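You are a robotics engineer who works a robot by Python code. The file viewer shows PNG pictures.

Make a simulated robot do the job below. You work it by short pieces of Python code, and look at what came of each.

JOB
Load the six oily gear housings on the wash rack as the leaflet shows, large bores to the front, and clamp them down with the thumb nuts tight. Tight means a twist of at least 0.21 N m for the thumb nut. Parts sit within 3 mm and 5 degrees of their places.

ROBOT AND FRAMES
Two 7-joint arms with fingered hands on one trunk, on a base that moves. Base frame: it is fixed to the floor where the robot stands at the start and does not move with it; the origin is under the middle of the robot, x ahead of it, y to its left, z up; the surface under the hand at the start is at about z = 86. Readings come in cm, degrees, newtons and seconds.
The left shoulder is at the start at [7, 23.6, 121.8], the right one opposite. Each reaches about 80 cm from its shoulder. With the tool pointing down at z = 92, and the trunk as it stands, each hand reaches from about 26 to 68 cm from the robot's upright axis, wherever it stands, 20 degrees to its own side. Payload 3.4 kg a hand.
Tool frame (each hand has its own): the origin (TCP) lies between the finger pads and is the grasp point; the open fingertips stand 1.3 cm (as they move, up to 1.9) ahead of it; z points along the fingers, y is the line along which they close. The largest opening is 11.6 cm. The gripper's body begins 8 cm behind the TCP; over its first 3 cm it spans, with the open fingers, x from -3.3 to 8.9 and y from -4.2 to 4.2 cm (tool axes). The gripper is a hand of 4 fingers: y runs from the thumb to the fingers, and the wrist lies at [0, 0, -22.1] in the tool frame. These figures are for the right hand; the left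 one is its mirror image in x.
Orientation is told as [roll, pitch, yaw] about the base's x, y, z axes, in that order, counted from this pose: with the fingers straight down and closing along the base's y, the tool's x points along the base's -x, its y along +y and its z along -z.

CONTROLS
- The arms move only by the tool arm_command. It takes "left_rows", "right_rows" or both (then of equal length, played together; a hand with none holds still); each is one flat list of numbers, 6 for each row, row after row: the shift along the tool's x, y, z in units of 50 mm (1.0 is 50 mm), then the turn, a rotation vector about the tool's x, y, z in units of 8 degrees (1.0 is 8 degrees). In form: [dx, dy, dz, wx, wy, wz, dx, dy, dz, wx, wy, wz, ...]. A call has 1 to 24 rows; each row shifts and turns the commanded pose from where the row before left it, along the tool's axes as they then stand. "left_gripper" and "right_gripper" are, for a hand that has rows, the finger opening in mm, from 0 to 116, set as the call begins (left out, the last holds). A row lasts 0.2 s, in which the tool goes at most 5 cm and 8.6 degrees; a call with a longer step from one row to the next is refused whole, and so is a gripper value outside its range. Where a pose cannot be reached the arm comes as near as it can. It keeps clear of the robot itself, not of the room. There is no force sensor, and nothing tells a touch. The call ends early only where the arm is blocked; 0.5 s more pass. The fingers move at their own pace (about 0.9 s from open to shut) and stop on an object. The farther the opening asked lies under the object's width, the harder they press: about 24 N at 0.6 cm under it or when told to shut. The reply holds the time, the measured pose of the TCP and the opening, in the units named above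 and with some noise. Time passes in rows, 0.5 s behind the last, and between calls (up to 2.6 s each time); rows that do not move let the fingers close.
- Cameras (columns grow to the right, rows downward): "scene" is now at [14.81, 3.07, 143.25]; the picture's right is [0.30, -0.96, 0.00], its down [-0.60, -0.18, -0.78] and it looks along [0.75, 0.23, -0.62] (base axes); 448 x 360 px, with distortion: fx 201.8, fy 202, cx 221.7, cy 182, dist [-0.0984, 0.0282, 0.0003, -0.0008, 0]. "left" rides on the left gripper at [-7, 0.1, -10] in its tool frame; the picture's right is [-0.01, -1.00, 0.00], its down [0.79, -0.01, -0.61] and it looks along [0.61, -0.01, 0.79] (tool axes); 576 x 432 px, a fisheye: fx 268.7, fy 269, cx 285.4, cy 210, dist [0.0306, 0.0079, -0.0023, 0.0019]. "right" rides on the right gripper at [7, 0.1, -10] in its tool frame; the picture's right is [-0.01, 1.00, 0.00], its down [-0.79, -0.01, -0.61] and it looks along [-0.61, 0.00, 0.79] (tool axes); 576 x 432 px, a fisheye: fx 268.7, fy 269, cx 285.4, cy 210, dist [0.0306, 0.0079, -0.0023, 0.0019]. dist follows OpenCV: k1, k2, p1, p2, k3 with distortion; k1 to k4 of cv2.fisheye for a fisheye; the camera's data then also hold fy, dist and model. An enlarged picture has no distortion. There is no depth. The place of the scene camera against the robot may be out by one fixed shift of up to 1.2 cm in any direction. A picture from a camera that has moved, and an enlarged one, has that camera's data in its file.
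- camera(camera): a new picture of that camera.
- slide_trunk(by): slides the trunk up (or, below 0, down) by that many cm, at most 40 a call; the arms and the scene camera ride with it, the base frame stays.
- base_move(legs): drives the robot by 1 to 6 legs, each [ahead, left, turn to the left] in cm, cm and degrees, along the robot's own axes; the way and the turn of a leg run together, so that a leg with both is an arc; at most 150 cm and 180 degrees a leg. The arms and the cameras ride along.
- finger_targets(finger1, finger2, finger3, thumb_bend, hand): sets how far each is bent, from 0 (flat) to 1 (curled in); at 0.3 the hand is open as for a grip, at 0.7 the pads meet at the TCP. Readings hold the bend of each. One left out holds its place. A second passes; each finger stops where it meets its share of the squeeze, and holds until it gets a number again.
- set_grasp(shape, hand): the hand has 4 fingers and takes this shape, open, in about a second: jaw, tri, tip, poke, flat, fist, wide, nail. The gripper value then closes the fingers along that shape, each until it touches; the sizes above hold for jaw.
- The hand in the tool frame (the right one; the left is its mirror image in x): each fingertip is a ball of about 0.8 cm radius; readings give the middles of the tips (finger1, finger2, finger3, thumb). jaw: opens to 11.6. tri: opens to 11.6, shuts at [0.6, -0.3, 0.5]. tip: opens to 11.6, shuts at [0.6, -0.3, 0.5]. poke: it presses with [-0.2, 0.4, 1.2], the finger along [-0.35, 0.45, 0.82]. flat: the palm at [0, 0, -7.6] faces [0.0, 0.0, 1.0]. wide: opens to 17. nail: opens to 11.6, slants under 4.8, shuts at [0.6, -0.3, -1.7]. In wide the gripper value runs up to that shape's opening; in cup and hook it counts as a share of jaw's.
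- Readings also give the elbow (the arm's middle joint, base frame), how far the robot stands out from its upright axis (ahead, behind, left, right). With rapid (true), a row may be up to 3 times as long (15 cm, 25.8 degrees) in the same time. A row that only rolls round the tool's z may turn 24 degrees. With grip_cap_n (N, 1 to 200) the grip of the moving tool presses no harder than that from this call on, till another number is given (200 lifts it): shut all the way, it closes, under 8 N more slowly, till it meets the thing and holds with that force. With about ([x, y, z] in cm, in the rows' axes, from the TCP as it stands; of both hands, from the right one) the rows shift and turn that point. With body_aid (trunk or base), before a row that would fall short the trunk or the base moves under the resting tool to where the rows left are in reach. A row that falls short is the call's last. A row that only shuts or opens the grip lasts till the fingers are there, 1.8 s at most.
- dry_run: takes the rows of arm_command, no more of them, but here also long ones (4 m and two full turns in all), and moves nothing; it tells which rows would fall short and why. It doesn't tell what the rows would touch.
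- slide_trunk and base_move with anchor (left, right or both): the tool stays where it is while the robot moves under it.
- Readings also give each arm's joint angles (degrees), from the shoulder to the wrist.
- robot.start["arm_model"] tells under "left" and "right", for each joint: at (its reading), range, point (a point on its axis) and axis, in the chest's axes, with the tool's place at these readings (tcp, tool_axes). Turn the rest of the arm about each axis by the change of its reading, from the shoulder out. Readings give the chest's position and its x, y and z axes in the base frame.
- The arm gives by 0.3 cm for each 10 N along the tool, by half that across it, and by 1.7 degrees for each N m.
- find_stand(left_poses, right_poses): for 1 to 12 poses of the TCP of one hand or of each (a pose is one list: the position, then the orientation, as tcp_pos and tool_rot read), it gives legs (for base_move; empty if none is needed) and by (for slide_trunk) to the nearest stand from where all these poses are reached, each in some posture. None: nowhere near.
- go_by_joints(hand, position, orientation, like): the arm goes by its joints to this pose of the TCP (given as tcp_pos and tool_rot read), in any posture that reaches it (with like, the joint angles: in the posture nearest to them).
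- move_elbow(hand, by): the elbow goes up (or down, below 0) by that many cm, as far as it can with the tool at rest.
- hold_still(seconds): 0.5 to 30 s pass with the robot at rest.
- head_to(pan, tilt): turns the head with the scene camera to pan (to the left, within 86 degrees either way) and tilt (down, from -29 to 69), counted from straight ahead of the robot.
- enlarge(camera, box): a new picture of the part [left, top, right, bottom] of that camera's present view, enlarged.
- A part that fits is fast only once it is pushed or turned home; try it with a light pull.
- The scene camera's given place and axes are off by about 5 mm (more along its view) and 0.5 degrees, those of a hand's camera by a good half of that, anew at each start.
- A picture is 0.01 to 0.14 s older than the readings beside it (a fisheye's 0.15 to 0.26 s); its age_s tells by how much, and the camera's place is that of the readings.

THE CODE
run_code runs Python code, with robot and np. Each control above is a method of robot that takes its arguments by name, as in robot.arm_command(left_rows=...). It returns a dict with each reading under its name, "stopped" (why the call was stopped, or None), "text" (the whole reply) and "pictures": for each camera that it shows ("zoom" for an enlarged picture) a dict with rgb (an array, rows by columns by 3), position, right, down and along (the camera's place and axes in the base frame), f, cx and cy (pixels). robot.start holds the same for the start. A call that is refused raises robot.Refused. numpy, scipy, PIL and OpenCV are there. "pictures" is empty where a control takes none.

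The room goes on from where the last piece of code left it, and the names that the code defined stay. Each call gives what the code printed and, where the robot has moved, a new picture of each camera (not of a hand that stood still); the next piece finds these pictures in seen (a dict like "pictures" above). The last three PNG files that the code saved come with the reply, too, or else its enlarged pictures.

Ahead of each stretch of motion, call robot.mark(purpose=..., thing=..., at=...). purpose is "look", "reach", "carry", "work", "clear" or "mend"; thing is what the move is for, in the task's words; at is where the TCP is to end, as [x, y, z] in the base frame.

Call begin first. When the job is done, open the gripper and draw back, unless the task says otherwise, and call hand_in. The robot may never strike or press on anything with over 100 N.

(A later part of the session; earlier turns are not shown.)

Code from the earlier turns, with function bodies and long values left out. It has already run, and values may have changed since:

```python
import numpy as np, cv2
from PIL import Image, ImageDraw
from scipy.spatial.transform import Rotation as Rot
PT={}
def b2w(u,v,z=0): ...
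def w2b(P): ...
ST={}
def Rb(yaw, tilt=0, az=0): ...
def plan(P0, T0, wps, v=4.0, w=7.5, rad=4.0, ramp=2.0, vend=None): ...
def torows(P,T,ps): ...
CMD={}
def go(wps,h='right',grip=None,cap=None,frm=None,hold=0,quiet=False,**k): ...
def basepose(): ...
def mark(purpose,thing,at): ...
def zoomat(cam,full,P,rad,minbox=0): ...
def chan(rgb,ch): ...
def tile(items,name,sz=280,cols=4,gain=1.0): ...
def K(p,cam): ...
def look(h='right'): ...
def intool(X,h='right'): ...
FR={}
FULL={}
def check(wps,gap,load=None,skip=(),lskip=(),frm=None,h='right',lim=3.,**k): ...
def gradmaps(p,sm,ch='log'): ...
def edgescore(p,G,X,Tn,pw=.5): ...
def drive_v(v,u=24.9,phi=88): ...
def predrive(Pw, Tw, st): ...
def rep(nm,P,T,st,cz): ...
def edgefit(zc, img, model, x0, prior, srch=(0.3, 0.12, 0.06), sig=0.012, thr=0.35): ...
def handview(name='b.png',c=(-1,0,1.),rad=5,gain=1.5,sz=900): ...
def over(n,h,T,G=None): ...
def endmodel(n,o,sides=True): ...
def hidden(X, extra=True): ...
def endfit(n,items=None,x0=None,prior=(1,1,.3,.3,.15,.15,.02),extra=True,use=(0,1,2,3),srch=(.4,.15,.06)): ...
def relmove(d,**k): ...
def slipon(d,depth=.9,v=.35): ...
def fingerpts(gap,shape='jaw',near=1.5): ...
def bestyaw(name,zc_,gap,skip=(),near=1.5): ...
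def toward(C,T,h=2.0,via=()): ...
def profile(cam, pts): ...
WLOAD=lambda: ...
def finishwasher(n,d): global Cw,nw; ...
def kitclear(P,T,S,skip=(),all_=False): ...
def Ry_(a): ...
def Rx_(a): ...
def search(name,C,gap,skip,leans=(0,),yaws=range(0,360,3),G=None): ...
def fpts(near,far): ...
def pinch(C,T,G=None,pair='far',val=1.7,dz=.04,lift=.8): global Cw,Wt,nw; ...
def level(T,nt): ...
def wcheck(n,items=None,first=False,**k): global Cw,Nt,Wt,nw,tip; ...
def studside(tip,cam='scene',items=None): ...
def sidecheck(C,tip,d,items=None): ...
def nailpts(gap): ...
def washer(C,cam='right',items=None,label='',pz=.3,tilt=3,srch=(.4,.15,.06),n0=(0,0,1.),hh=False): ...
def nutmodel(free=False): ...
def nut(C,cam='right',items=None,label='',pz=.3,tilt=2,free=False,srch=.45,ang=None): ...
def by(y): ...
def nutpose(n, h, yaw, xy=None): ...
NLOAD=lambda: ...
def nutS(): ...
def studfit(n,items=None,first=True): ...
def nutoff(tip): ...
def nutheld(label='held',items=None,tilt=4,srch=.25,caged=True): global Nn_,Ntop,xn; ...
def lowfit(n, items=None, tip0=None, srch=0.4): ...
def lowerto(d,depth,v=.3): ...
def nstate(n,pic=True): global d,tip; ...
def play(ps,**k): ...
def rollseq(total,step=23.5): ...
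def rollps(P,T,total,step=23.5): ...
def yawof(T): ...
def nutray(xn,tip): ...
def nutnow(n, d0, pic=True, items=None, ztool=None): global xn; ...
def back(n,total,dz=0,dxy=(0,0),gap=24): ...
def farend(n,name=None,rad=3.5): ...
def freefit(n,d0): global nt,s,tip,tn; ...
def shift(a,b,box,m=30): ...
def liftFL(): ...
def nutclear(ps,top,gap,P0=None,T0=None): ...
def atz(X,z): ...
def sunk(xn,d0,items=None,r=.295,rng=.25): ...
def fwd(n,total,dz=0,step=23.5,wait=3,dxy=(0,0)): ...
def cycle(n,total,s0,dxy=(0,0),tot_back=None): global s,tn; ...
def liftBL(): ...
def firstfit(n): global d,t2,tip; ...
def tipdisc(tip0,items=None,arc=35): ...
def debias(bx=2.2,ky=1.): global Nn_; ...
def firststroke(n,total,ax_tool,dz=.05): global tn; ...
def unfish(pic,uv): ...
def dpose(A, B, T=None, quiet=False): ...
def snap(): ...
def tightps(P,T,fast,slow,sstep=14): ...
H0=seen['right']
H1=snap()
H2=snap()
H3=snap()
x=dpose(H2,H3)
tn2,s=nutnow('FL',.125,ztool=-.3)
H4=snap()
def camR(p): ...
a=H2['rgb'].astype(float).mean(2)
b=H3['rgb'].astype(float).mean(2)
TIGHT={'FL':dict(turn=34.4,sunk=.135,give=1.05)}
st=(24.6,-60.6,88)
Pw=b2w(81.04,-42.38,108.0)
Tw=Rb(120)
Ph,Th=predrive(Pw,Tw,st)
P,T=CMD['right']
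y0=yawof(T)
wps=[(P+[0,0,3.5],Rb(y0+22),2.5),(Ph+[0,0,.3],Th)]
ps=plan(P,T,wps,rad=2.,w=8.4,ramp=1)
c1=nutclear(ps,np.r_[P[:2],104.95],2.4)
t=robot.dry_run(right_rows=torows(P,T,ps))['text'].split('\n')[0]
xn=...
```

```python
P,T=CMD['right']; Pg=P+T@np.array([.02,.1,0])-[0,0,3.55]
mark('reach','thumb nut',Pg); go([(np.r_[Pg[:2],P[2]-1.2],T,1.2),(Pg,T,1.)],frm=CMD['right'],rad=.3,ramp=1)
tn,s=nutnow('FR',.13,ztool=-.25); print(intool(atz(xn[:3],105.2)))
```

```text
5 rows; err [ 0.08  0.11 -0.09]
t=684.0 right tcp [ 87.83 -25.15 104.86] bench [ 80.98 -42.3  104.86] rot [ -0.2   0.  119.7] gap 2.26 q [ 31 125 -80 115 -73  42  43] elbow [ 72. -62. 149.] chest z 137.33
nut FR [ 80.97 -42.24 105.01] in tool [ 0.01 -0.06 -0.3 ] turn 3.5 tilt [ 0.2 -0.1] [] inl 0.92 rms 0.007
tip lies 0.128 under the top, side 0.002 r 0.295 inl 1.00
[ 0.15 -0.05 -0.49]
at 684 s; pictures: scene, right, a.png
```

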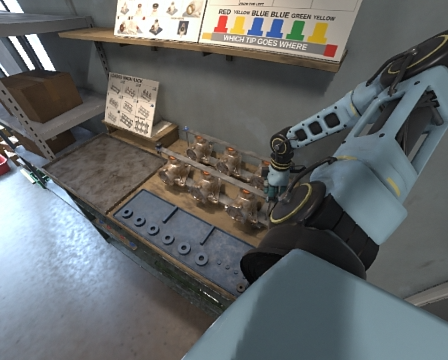

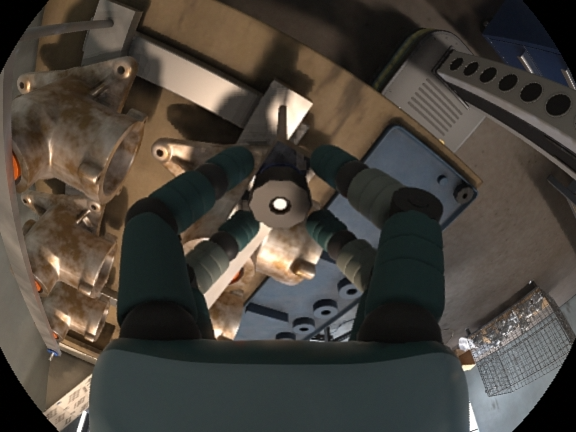

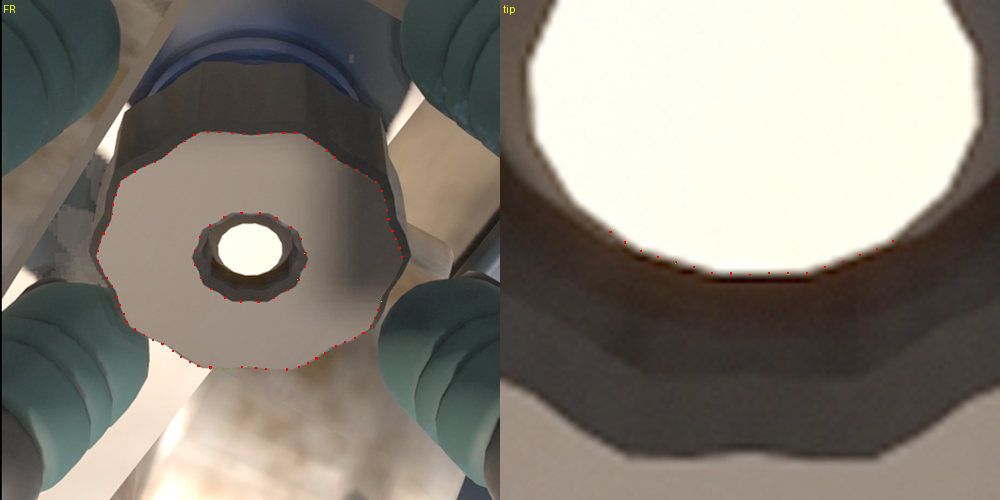

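```python
P,T=CMD['right']; ps=[(P,T)]*3+tightps(P,T,0,80,12)
mark('work','thumb nut',P); r=play(ps,right_gripper=0); Q0=np.array(ST['right_joint angles']); print(Q0,ST['right_fingertips'],'turn if no slip',(tn-80)%36)
```

```text
10 rows; err [ 0.01  0.09 -0.3 ] rot err [ 0.14  0.26 -0.67] None
t=688.3 right tcp [ 87.74 -25.17 104.65] bench [ 80.89 -42.3  104.65] rot [-0.1  0.  40.5] gap 0.02 q [ 19 126 -73 114 -65  36 119] elbow [ 72. -59. 151.] chest z 137.26
[ 18.8 126.5 -73.4 114.4 -64.8  35.5 118.9] [[1.91, 0.21, 0.28], [-1.9, 0.69, 0.45], [-1.91, 0.16, -0.03], [1.98, -0.42, 0.16]] turn if no slip 31.545189866485046
at 688 s; pictures: scene, right
```

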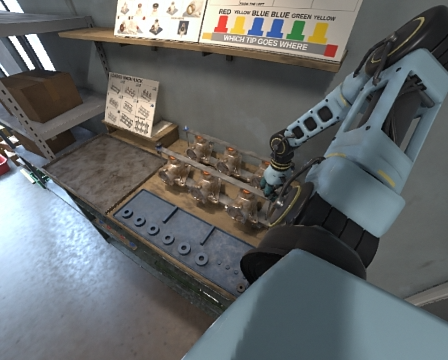

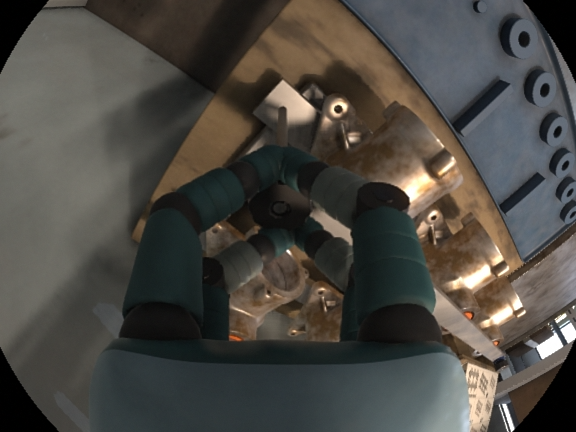

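```python
def release(n):
    global tn2,s
    H2=snap(); handview('b.png',c=(0,0,1.),rad=4); P,T=CMD['right']; mark('clear','thumb nut',P); play([(P,T)]*2,right_gripper=24); Q1=np.array(ST['right_joint angles']); print('joints moved',(Q1-Q0).round(1))
    H3=snap(); x=dpose(H2,H3); print('twist about %.2f N m'%(x[2]/1.7)); tn2,s=nutnow(n,.125,ztool=-.3); TIGHT[n]=dict(turn=tn2,sunk=s,give=x[2]); return x
look(); release('FR'); print('nut turned (mod 36)',(tn-tn2)%36)
```

```text
2 rows; err [0.09 0.01 0.07] rot err [ 0.04 -0.03 -0.17] None
t=690.1 right tcp [ 87.84 -25.23 105.02] bench [ 80.97 -42.38 105.02] rot [ 0.  -0.3 40. ] gap 2.38 q [ 19 127 -74 115 -65  35 119] elbow [ 72. -59. 151.] chest z 137.35
joints moved [ 0.   0.5 -0.1  0.4  0.1 -0.3  0.5]
turn (deg, tool) [0.025, -0.456, 0.541] shift (cm, tool) [0.096, -0.08, -0.268] n 239 med 0.08 px
twist about 0.32 N m
nut FR [ 80.81 -42.46 105.62] in tool [ 0.19  0.04 -0.69] turn 28.7 tilt [3.8 1.1] [] inl 0.76 rms 0.010
tip lies 0.139 under the top, side 0.010 r 0.295 inl 1.00
nut turned (mod 36) 10.808985129595417
at 690 s; pictures: scene, right, b.png, a.png
```

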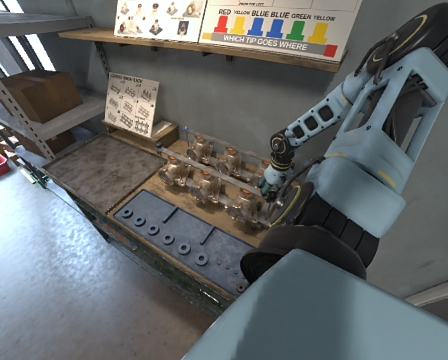

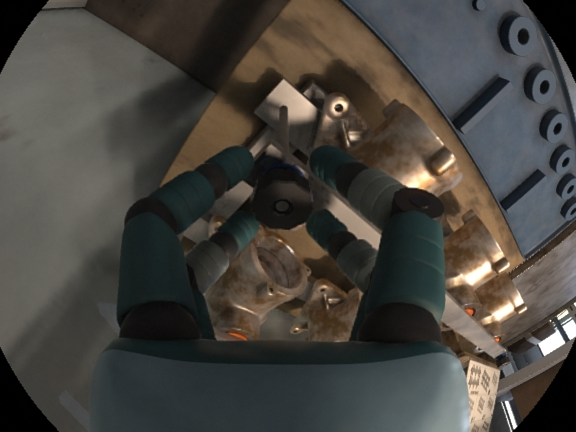

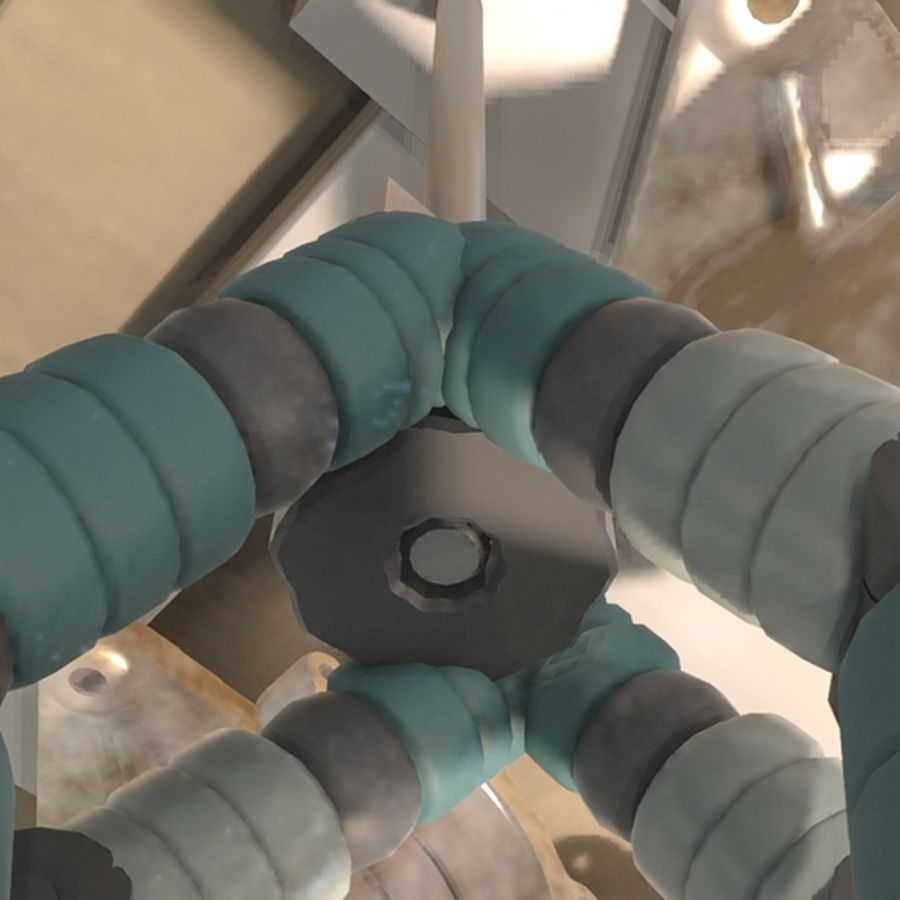

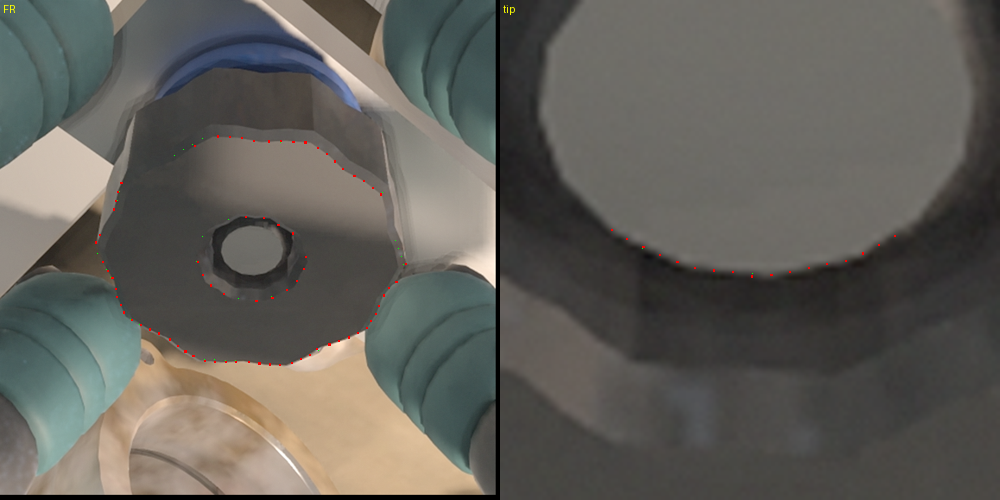

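```python
P,T=CMD['right']; y0=yawof(T); Th=Rb(180); Ph=b2w(53.45,-45.0,89.9)
wps=[(P+[0,0,3.5],Rb(y0+22),2.5),(b2w(72,-41,107),Rb(y0+52)),(b2w(60,-38.5,96),Rb(y0+100)),(Ph+b2w(.5,1,1.6),Rb(172),3.),(Ph,Th,1.2)]
ps=plan(P,T,wps,rad=2.,w=8.4,ramp=1); c1=nutclear(ps,np.r_[P[:2],105.2],2.4); print(c1,len(ps)); check(wps,gap=2.4)
t=robot.dry_run(right_rows=torows(P,T,ps))['text'].split('\n')[0]; print(t)
print([j['range'] for j in robot.start['arm_model']['right']['joints']] if 'joints' in robot.start['arm_model']['right'] else robot.start['arm_model']['right'])
for z_ in (89.9,88): rep('n4',b2w(53.45,-45.0,z_),Th,basepose(),137.35)
```

```text
0.36726341294509746 19
clearance: {'hand-studFR': (1.3, [81.0, -42.0, 106.0]), 'hand-kit': (-0.7, [53.0, -45.0, 90.0]), 'hand-F': (-0.8, [81.0, -42.0, 105.0])}
every row is in reach
{'at': [126.4, 12.91, -105.6, 66.11, -55.23, 98.73, 140.98], 'range': [[-66.0, 170.0], [-23.0, 147.0], [-147.0, 147.0], [2.0, 144.0], [-164.0, 164.0], [-115.0, 115.0], [-172.0, 172.0]], 'point': [[6.64, -17.05, 0.01], [6.64, -23.74, 0.0], [13.06, -25.58, 4.77], [29.0, -27.18, 15.63], [36.71, -21.4, 18.77], [49.53, -5.55, 21.98], [49.56, -5.55, 16.48]], 'axis': [[0.0, -1.0, -0.0011], [0.5958, 0.0009, -0.8031], [0.7828, -0.2241, 0.5805], [-0.5256, 0.2613, 0.8096], [0.6215, 0.7677, 0.1557], [-0.7769, 0.6296, -0.0031], [0.0049, 0.0011, -1.0]], 'slides': [False, False, False, False, False, False, False], 'tcp': [49.64, -5.53, -0.16], 'tool_axes': [[-1.0, 0.0001, -0.0049], [0.0001, 1.0, 0.0011], [0.0049, 0.0011, -1.0]]}
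n4 (np.float64(24.55039417767752), np.float64(-60.37978424705291), np.float64(88.00172772250544)) 137.35 19 q1 -13..72 [  40   83 -110  135 -154   54   75   75  -52  132]
n4 (np.float64(24.55039417767752), np.float64(-60.37978424705291), np.float64(88.00172772250544)) 137.35 19 q1 -21..70 [  40   79 -111  131 -156   52   77   75  -51  131]
at 690 s; pictures: scene
```

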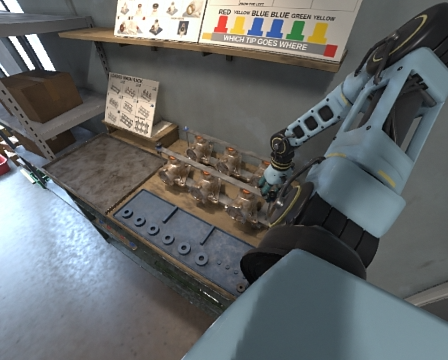

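```python
mark('reach','thumb nut',Ph); play(ps)
look(); items=[]; xn=nut(b2w(53.45,-45.05,88.1),items=items,label='n4',pz=.1,tilt=.5,srch=.5); tile(items,'a.png',sz=600,gain=1.6); handview('b.png',c=(0.5,1.,2),rad=5,gain=2)
```

```text
19 rows; err [-0.08  0.09 -0.04] rot err [-0.   0.2  0.2] None
t=694.4 right tcp [ 61.31 -33.26  89.86] bench [ 53.37 -44.91  89.86] rot [   0.     0.2 -180.2] gap 2.37 q [   0   83  -69  135 -154   56   70] elbow [ 75. -54. 131.] chest z 137.32
nut n4 [ 53.24 -45.36  88.17] in tool [-0.16  0.49  1.68] turn 25.2 tilt [-1.2 -0. ] [] inl 0.72 rms 0.011
at 694 s; pictures: scene, right, a.png, b.png
```

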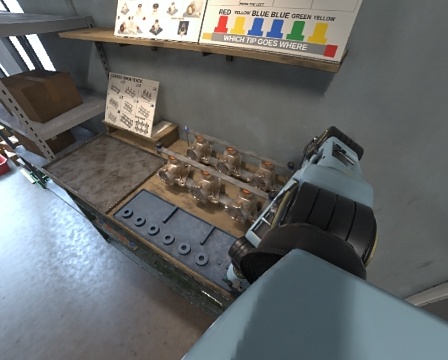

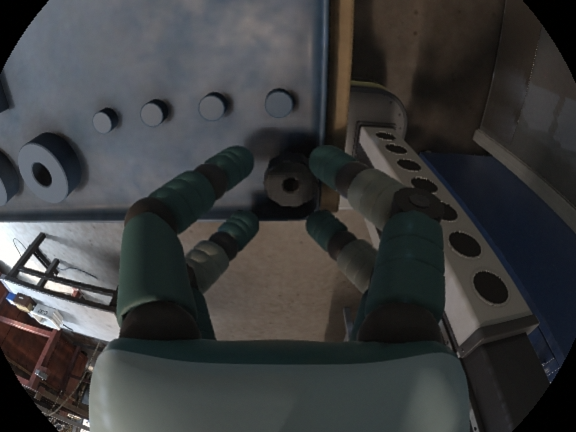

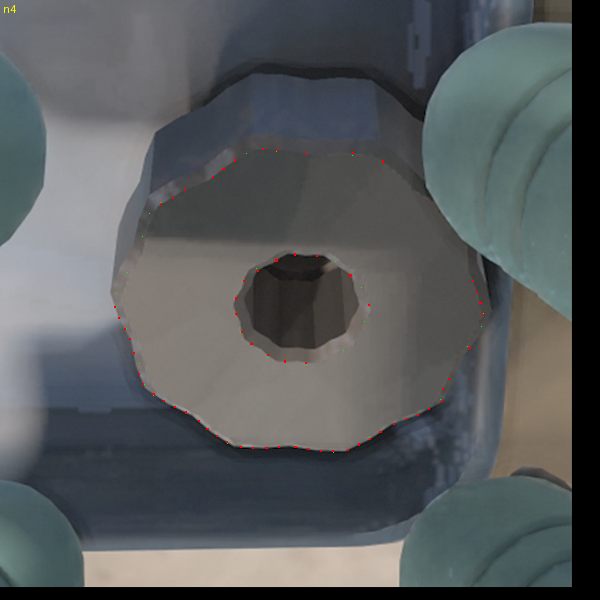

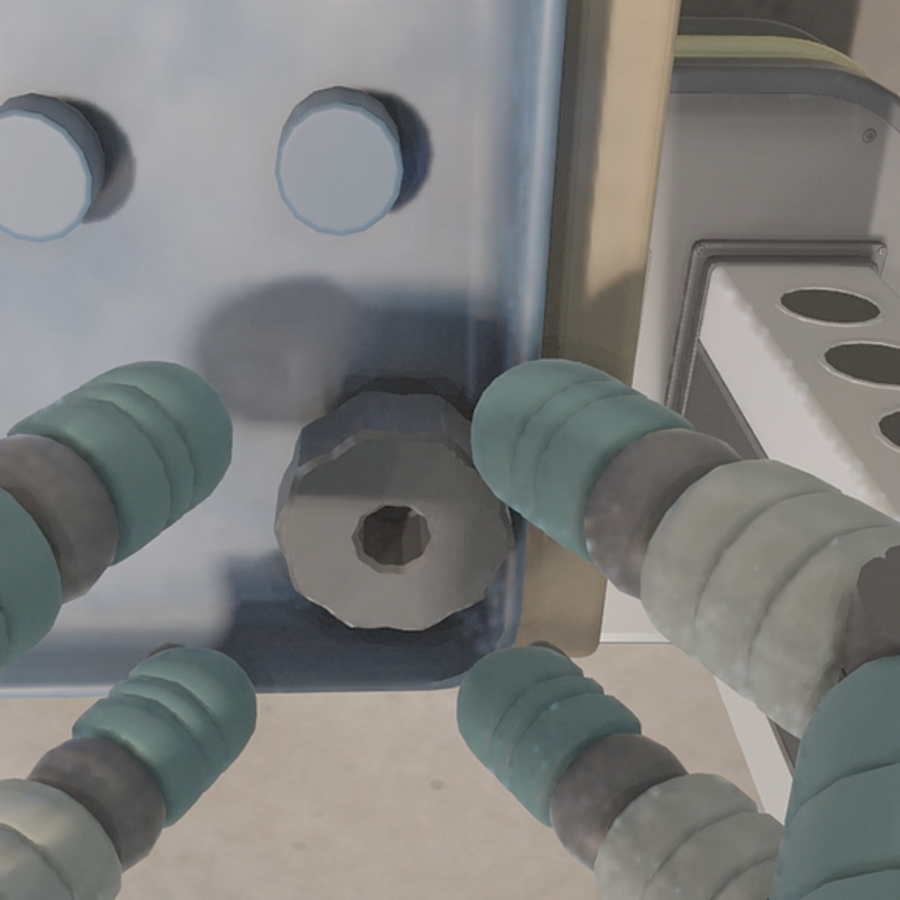

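```python
z=zoomat('right',FULL['right'],FR['right'][0]+FR['right'][1]@np.array([0.5,1.,2]),5); zc=K(z,'right'); Hh,Ww=z['rgb'].shape[:2]
def pix(px,py,zz):
    u=(px*Ww/900-zc['cx'])/zc['f']; v=(py*Hh/900-zc['cy'])/zc['f']; dd=np.array(zc['along'])+u*np.array(zc['right'])+v*np.array(zc['down']); o=np.array(zc['position']); return w2b(o+dd*(zz-o[2])/dd[2])
for nm,p,zz in (('outer',(545,320),87.1),('crest',(527,320),87.3),('inner',(497,250),86.6),('outer2',(567,20),87.1),('crest2',(548,20),87.3),('front outer',(350,692),87.2),('front crest',(100,675),87.3),('corner',(500,665),87.2),('nut',(394,539),88.1),('riser',(340,170),87.02),('far right finger',(505,700),FR['right'][0][2]-.55)): print(nm,pix(*p,zz))
print(w2b(FR['right'][0]))
zz=zoomat('right',FULL['right'],b2w(57,-46.7,87),1.8); Image.fromarray((255*(zz['rgb']/255.)**(1/1.5)).astype(np.uint8)).resize((700,700),Image.BICUBIC).save('a.png')
```

```text
outer [ 55.58 -47.14  87.1 ]
crest [ 55.66 -46.91  87.3 ]
inner [ 56.23 -46.59  86.6 ]
outer2 [ 58.7  -47.12  87.1 ]
crest2 [ 58.73 -46.9   87.3 ]
front outer [ 50.06 -44.74  87.2 ]
front crest [ 50.51 -41.19  87.3 ]
corner [ 50.53 -46.89  87.2 ]
nut [ 53.22 -45.36  88.1 ]
riser [ 57.26 -44.8   87.02]
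far right finger [ 51.65 -46.7   89.31]
[ 53.4  -44.87  89.86]
at 694 s; pictures: a.png
```

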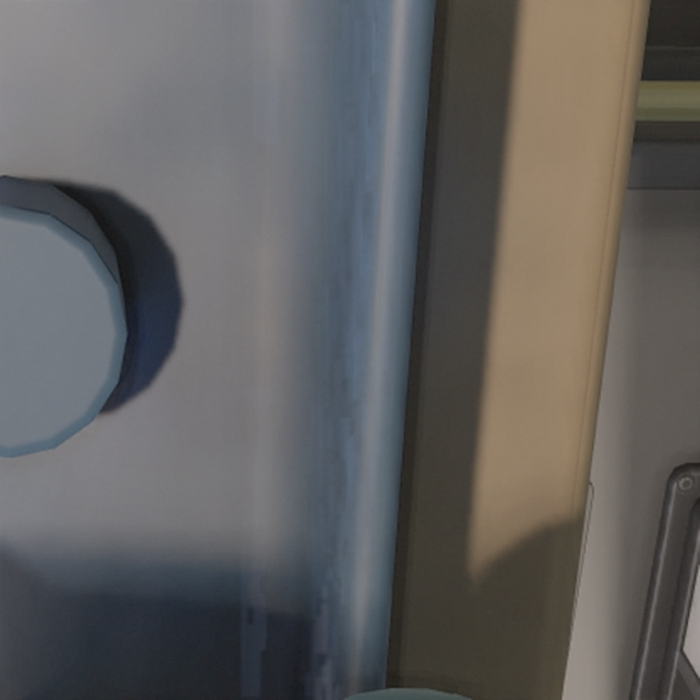

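```python
P,T=CMD['right']; Pa=P+T@np.array([-.16,.52,.3]); Pb=Pa-[0,0,.78]; Pc=Pb+b2w(.15,1.27,0)
ps=[(P+(Pa-P)*.5,T),(Pa,T),(Pa+(Pb-Pa)*.5,T),(Pb,T),(Pb,T)]+[(Pb+(Pc-Pb)*f,T) for f in (.15,.37,.6,.83,1)]
mark('reach','thumb nut',Pc); play(ps,right_gripper=16)
look(); items=[]; P,T=FR['right']; xn=nut(P+T@np.array([-.03,.26,0.7]),items=items,label='n4',tilt=2,pz=.1,srch=.6); tile(items,'a.png',sz=500,gain=1.6); handview('b.png',c=(0,1.,1),rad=5,gain=2); print(ST['right_fingertips']); print(intool(atz(xn[:3],88.12)),w2b(P))
```

```text
10 rows; err [-0.14 -0.35  0.07] rot err [-0.6  0.1  0.3] None
t=696.9 right tcp [ 61.18 -32.97  88.89] bench [ 53.3  -44.6   88.89] rot [   0.6    0.1 -180.3] gap 1.65 q [   1   80  -68  132 -153   56   68] elbow [ 75. -54. 130.] chest z 137.29
nut n4 [ 53.33 -44.05  88.26] in tool [ 0.11 -0.32  0.57] turn 25.2 tilt [-0.7  0.6] [] inl 0.78 rms 0.010
[[1.99, 2.01, 0.61], [-1.91, 1.92, 0.61], [-1.91, -1.64, 0.52], [1.87, -1.59, 0.51]]
[ 0.01 -0.32  0.71] [ 53.22 -44.36  88.83]
at 698 s; pictures: scene, right, a.png, b.png
```

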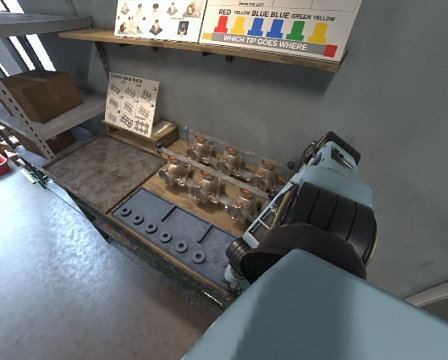

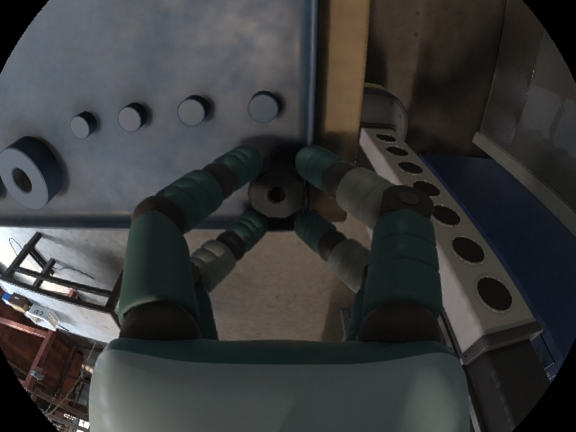

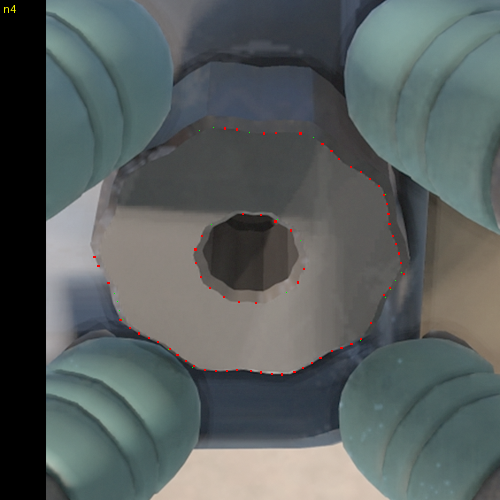

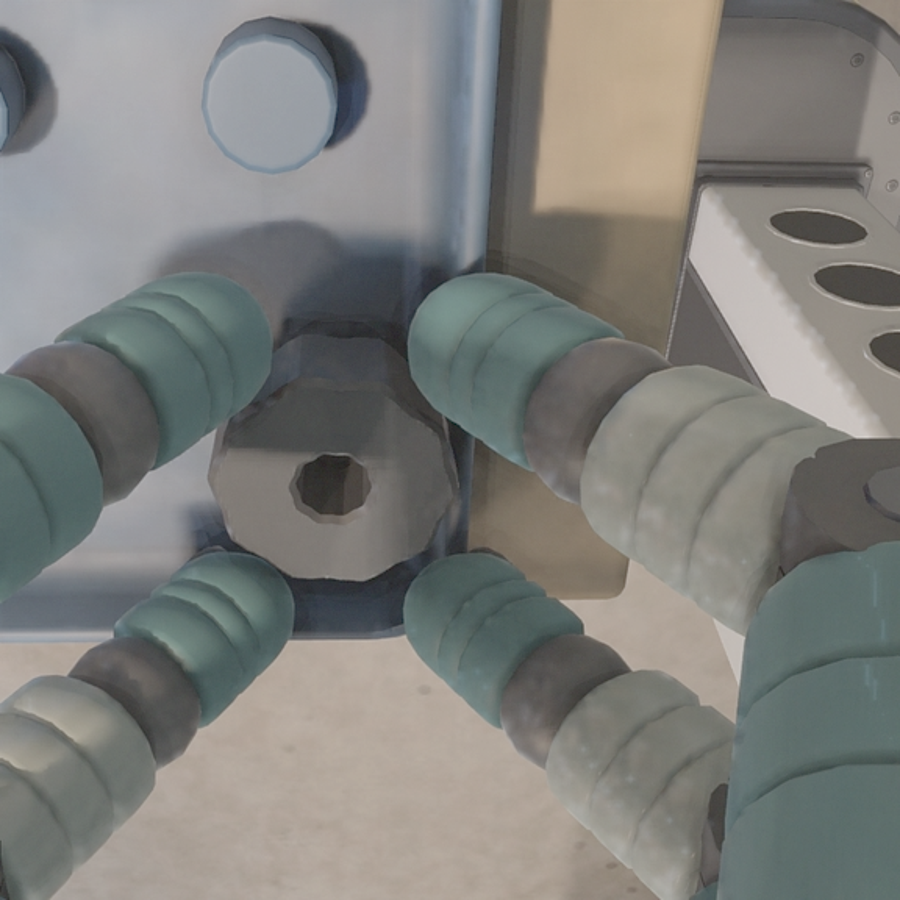

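```python
P,T=CMD['right']; Pg=P+b2w(0,.0,1.0)
mark('mend','thumb nut',Pg); play([(P+(Pg-P)*.45,T),(Pg,T)])
look(); items=[]; P,T=FR['right']; xn=nut(P+T@np.array([0,-.2,1.7]),items=items,label='n4',tilt=.5,pz=.1,srch=.5); tile(items,'a.png',sz=500,gain=1.6); handview('b.png',c=(0.5,1.,2),rad=5,gain=2); print(ST['right_fingertips']); print(intool(atz(xn[:3],88.12)),w2b(P))
```

```text
2 rows; err [-0.03  0.09 -0.16] rot err [-0.1  0.1  0.1] None
t=699.1 right tcp [ 61.2  -32.52  89.66] bench [ 53.41 -44.16  89.66] rot [   0.1    0.1 -180.1] gap 1.55 q [   1   82  -68  134 -153   56   69] elbow [ 75. -54. 131.] chest z 137.38
nut n4 [ 53.27 -43.89  88.16] in tool [-0.13 -0.25  1.54] turn 25.5 tilt [-0.2 -0. ] [] inl 0.80 rms 0.009
[[1.92, 1.6, 0.41], [-1.89, 1.63, 0.45], [-1.91, -1.64, 0.52], [1.87, -1.59, 0.51]]
[-0.16 -0.25  1.58] [ 53.4  -44.14  89.7 ]
at 699 s; pictures: scene, right, a.png, b.png
```

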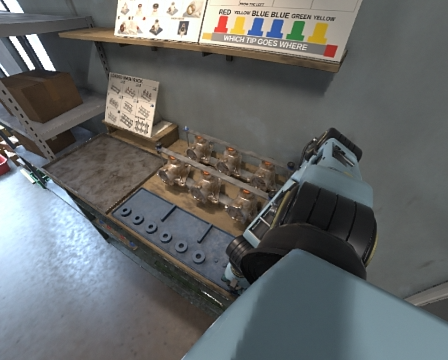

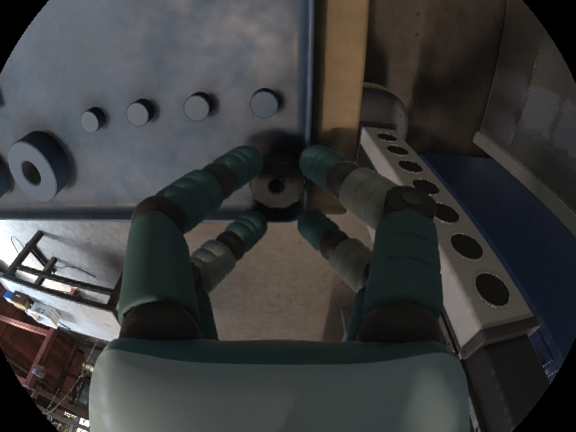

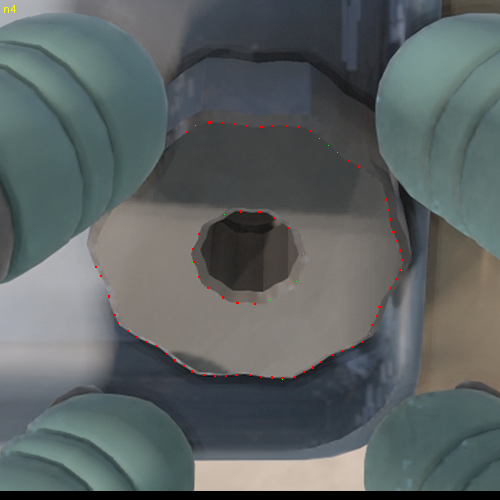

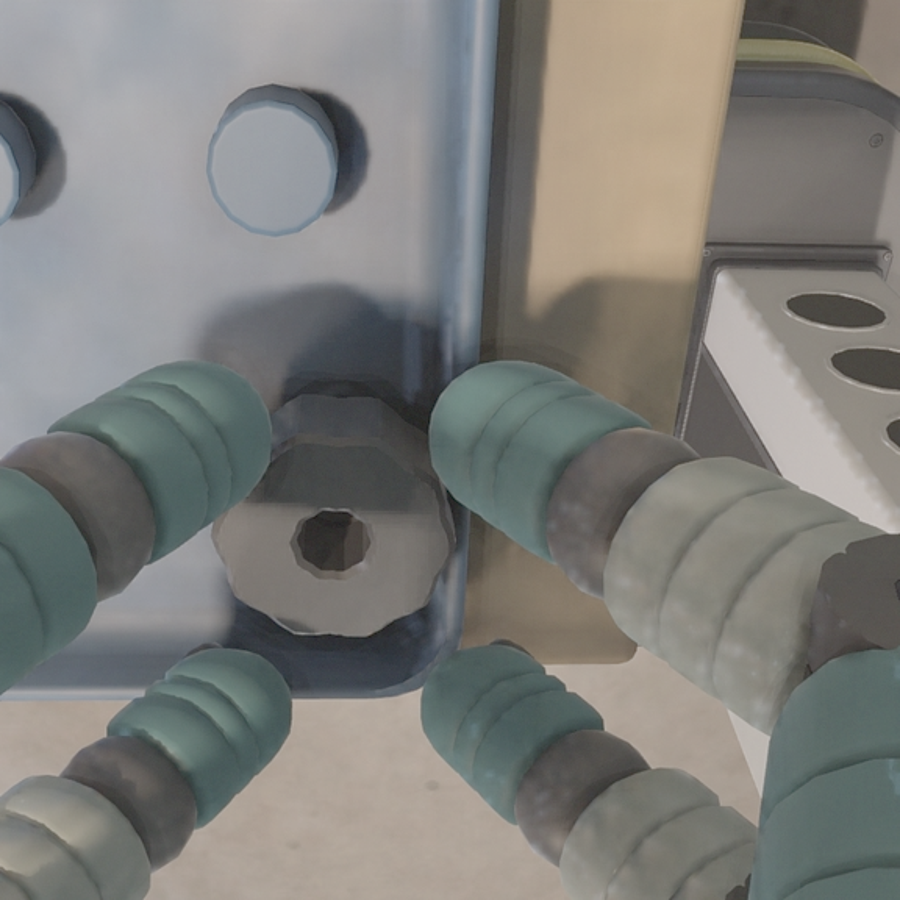

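```python
P,T=CMD['right']; Pa=P+T@np.array([-.12,-.25,.05]); Pb=Pa-[0,0,.8]; Pc=Pb+b2w(.2,1.15,0)
ps=[(Pa,T),(Pa+(Pb-Pa)*.45,T),(Pa+(Pb-Pa)*.85,T),(Pb,T)]
mark('mend','thumb nut',Pb); play(ps,right_gripper=1.5)
look(); items=[]; P,T=FR['right']; xn=nut(P+T@np.array([-.03,0,0.85]),items=items,label='n4',tilt=1,pz=.1,srch=.4); tile(items,'a.png',sz=500,gain=1.6); handview('b.png',c=(0,1.,1),rad=5,gain=2); print(ST['right_fingertips']); print(intool(atz(xn[:3],88.12)),w2b(P))
```

```text
4 rows; err [-0.1  -0.03  0.11] rot err [-0.   0.1  0.1] None
t=700.5 right tcp [ 60.99 -32.43  89.08] bench [ 53.22 -44.03  89.08] rot [   0.     0.1 -180.1] gap 0.0 q [   1   80  -68  133 -153   56   68] elbow [ 75. -55. 130.] chest z 137.39
nut n4 [ 53.57 -43.93  88.16] in tool [0.13 0.05 0.84] turn 10.0 tilt [ 0.3 -0.4] [] inl 0.52 rms 0.012
[[1.91, 0.65, 0.4], [-1.8, 0.5, 0.57], [-1.87, -0.42, 0.42], [1.88, -0.34, 0.38]]
[0.11 0.05 0.88] [ 53.44 -43.88  89.  ]
at 701 s; pictures: scene, right, a.png, b.png
```

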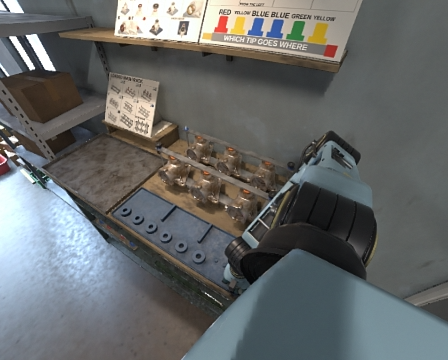

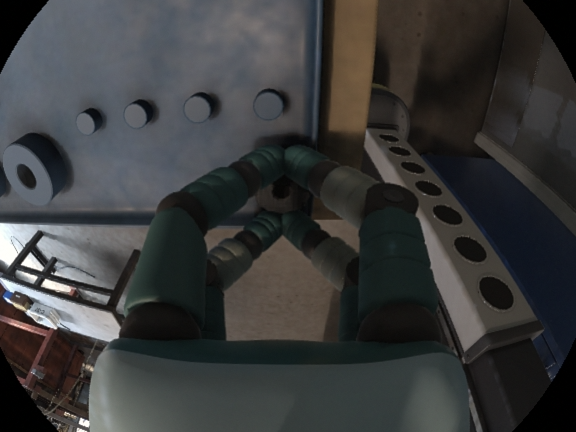

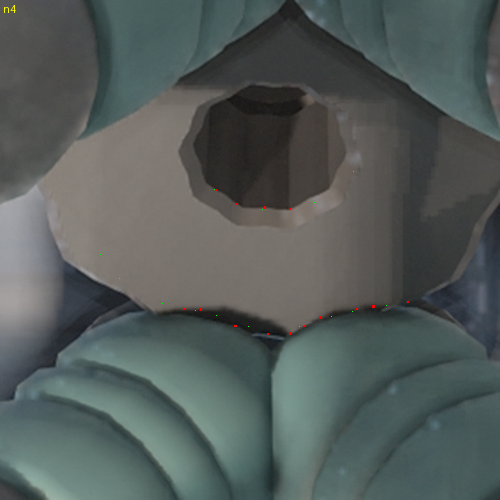

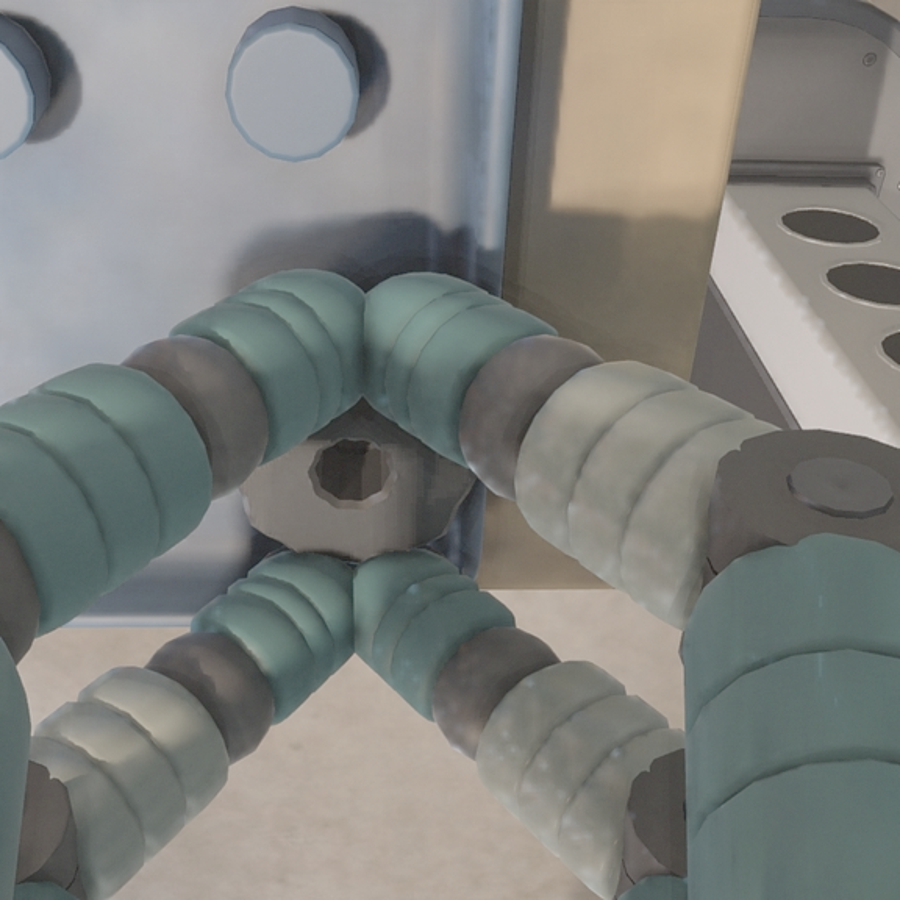

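```python
P,T=CMD['right']; Pc=P+b2w(.25,1.25,0)
mark('mend','thumb nut',Pc); play([(P+(Pc-P)*f,T) for f in (.15,.37,.6,.83,1)])
look(); handview('b.png',c=(0,1.,1),rad=5,gain=2); print(ST['right_fingertips'],w2b(FR['right'][0]))
```

```text
5 rows; err [-0.13  0.14  0.21] rot err [-0.1 -0.   0.1] None
t=702.0 right tcp [ 60.92 -30.99  89.18] bench [ 53.44 -42.61  89.18] rot [   0.1    0.  -180.1] gap 0.0 q [   2   80  -67  132 -150   57   66] elbow [ 75. -54. 130.] chest z 137.44
[[1.91, 0.65, 0.4], [-1.92, 0.4, 0.43], [-1.87, -0.42, 0.42], [1.88, -0.34, 0.38]] [ 53.43 -42.6   89.08]
at 702 s; pictures: scene, right, b.png
```

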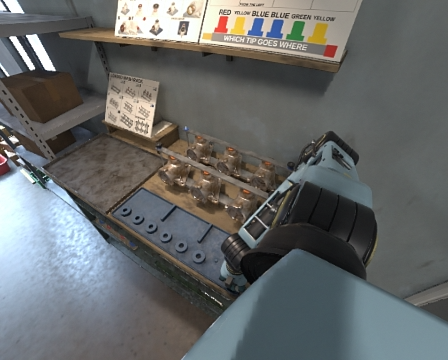

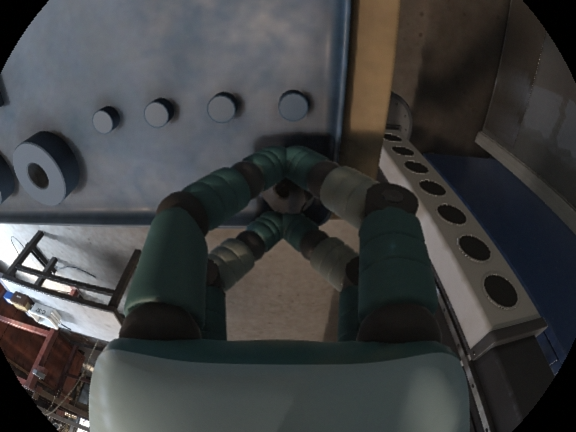

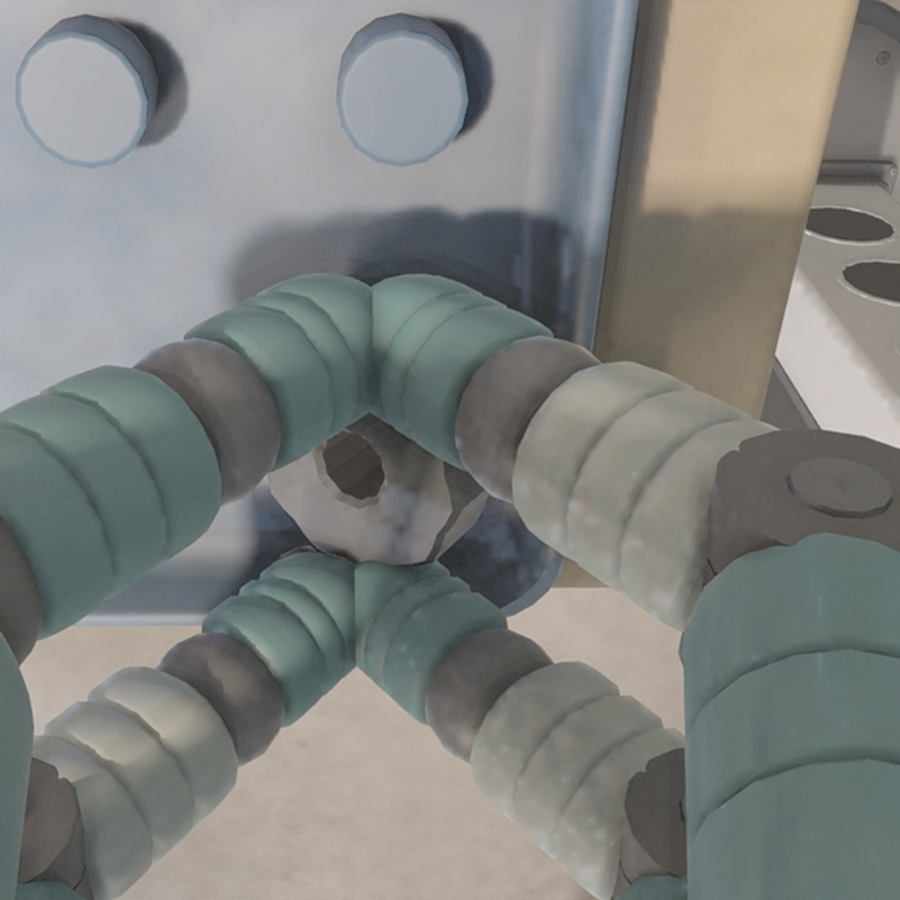

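```python
handview('b.png',c=(0,0.3,1),rad=2.3,gain=2)
```

```text
at 702 s; pictures: b.png
```

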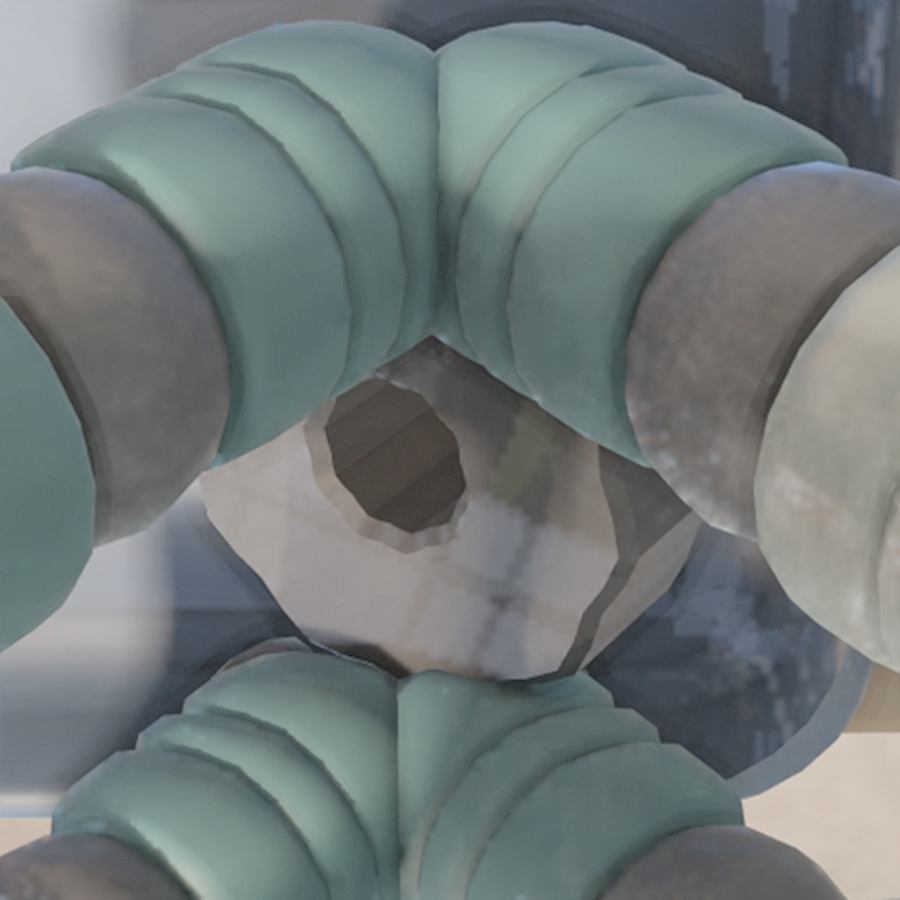

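```python
def nuttilt(C,tilts,items=None,srch=.4):
    z=zoomat('right',FULL['right'],C,2.3); zc=K(z,'right'); m0=nutmodel(); img=chan(z['rgb'],'log'); Gm=gradmaps(zc,2.5); g=np.arange(-srch,srch+.01,.06); best=(-1,)
    P,T=FR['right']; o=np.array(zc['position'])
    def vis(X):
        S=np.array([[t[0]-.07,t[1]+np.sign(t[1])*l*.5,t[2]+.05-l*.86,.86+.05*l] for t in ST['right_fingertips'] for l in np.arange(0,6,.3)]); Cc=S[:,:3]@T.T+P-o; d=X-o; L=np.linalg.norm(d,axis=1); d/=L[:,None]; t=d@Cc.T
        return ~((np.sqrt(np.maximum((Cc**2).sum(1)[None]-t**2,0))<S[None,:,3])&(t<L[:,None]+.3)).any(1)
    for tu,tv in tilts:
        tw=np.degrees(b2w(np.tan(np.radians(tu)),np.tan(np.radians(tv)),0))[:2]
        for an in np.arange(0,36,6):
            x0=np.r_[C,an,tw]; X,Nn,_=m0(x0); k=vis(X); k[80:]=True; wt=np.r_[np.ones(80),3*np.ones(20)][k]
            for a in g:
                for b in g:
                    s_=(edgescore(zc,Gm,X[k]+[a,b,0],Nn[1][k])*wt).sum()/wt.sum()
                    if s_>best[0]: best=(s_,x0+[a,b,0,0,0,0])
    x0=best[1]; k=vis(m0(x0)[0]); k[80:]=True
    def m(x): X,(A,B),p=m0(x); return X[k],(A[k],B[k]),p[k]
    x,gq=edgefit(zc,img,m,x0,np.array([1,1,.02,30,10,10]),srch=(.1,.05,.035),thr=.12)
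    if items is not None: items.append((z,gq,'tilt'))
    n=np.r_[np.radians(x[4:6]),1]; n/=np.linalg.norm(n); print('top',w2b(x[:3]),'in tool',intool(x[:3]),'lean u,v',np.degrees(np.arcsin(w2b(n)[:2])).round(1),'inl %.2f'%gq['n']); return x[:3],n
P,T=FR['right']; items=[]; Ct,nn=nuttilt(P+T@np.array([0,0,.8]),[(a,b) for a in (0,6) for b in (28,35,42)],items,srch=.3); tile(items,'a.png',sz=650,gain=1.8)
def pen(Ct,nn,tips):
    out=[]
    for t in tips:
        d=t-Ct; h=d@nn; rv=d-h*nn; r=np.linalg.norm(rv); c=np.clip(h,-1.2,-.05)*nn+rv/r*min(r,1.46); v=d-c; out.append((round(.8-np.linalg.norm(v),2),round(np.degrees(np.arcsin(v@nn/np.linalg.norm(v))))))
    return out
tips=[P+T@(np.array(t)+[-.03,0,.05]) for t in ST['right_fingertips']]; print(pen(Ct,nn,tips))
```

```text
top [ 53.39 -42.58  88.07] in tool [-0.04 -0.03  1.02] lean u,v [ 3.3 33.3] inl 0.80
[(np.float64(0.1), 23), (np.float64(0.21), 15), (np.float64(0.05), 55), (np.float64(-0.11), 65)]
at 702 s; pictures: a.png
```

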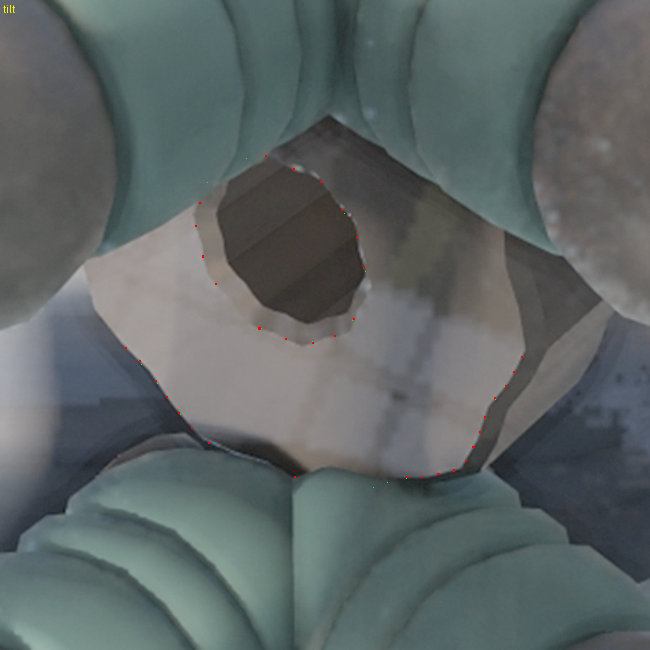

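```python
P,T=CMD['right']; Pa=P+b2w(0,-.25,-.1); Pb=Pa+[0,0,.55]; Pc=Pb+b2w(.1,1.2,0)
ps=[(Pa,T),(Pa+(Pb-Pa)*.5,T),(Pb,T)]+[(Pb+(Pc-Pb)*f,T) for f in (.25,.65,1)]
mark('mend','thumb nut',Pc); play(ps)
look(); handview('b.png',c=(0,1.,1),rad=5,gain=2); print(ST['right_fingertips'],w2b(FR['right'][0]))
```

```text
6 rows; err [-0.07 -0.14 -0.03] rot err [-0.2  0.2  0.1] None
t=703.7 right tcp [ 60.94 -30.31  89.39] bench [ 53.6  -41.94  89.39] rot [   0.2    0.2 -180.1] gap 0.0 q [   3   80  -66  131 -148   58   64] elbow [ 75. -54. 130.] chest z 137.43
[[1.91, 0.65, 0.4], [-1.87, 0.49, 0.5], [-1.87, -0.42, 0.42], [1.88, -0.34, 0.38]] [ 53.7  -41.86  89.5 ]
at 704 s; pictures: scene, right, b.png
```

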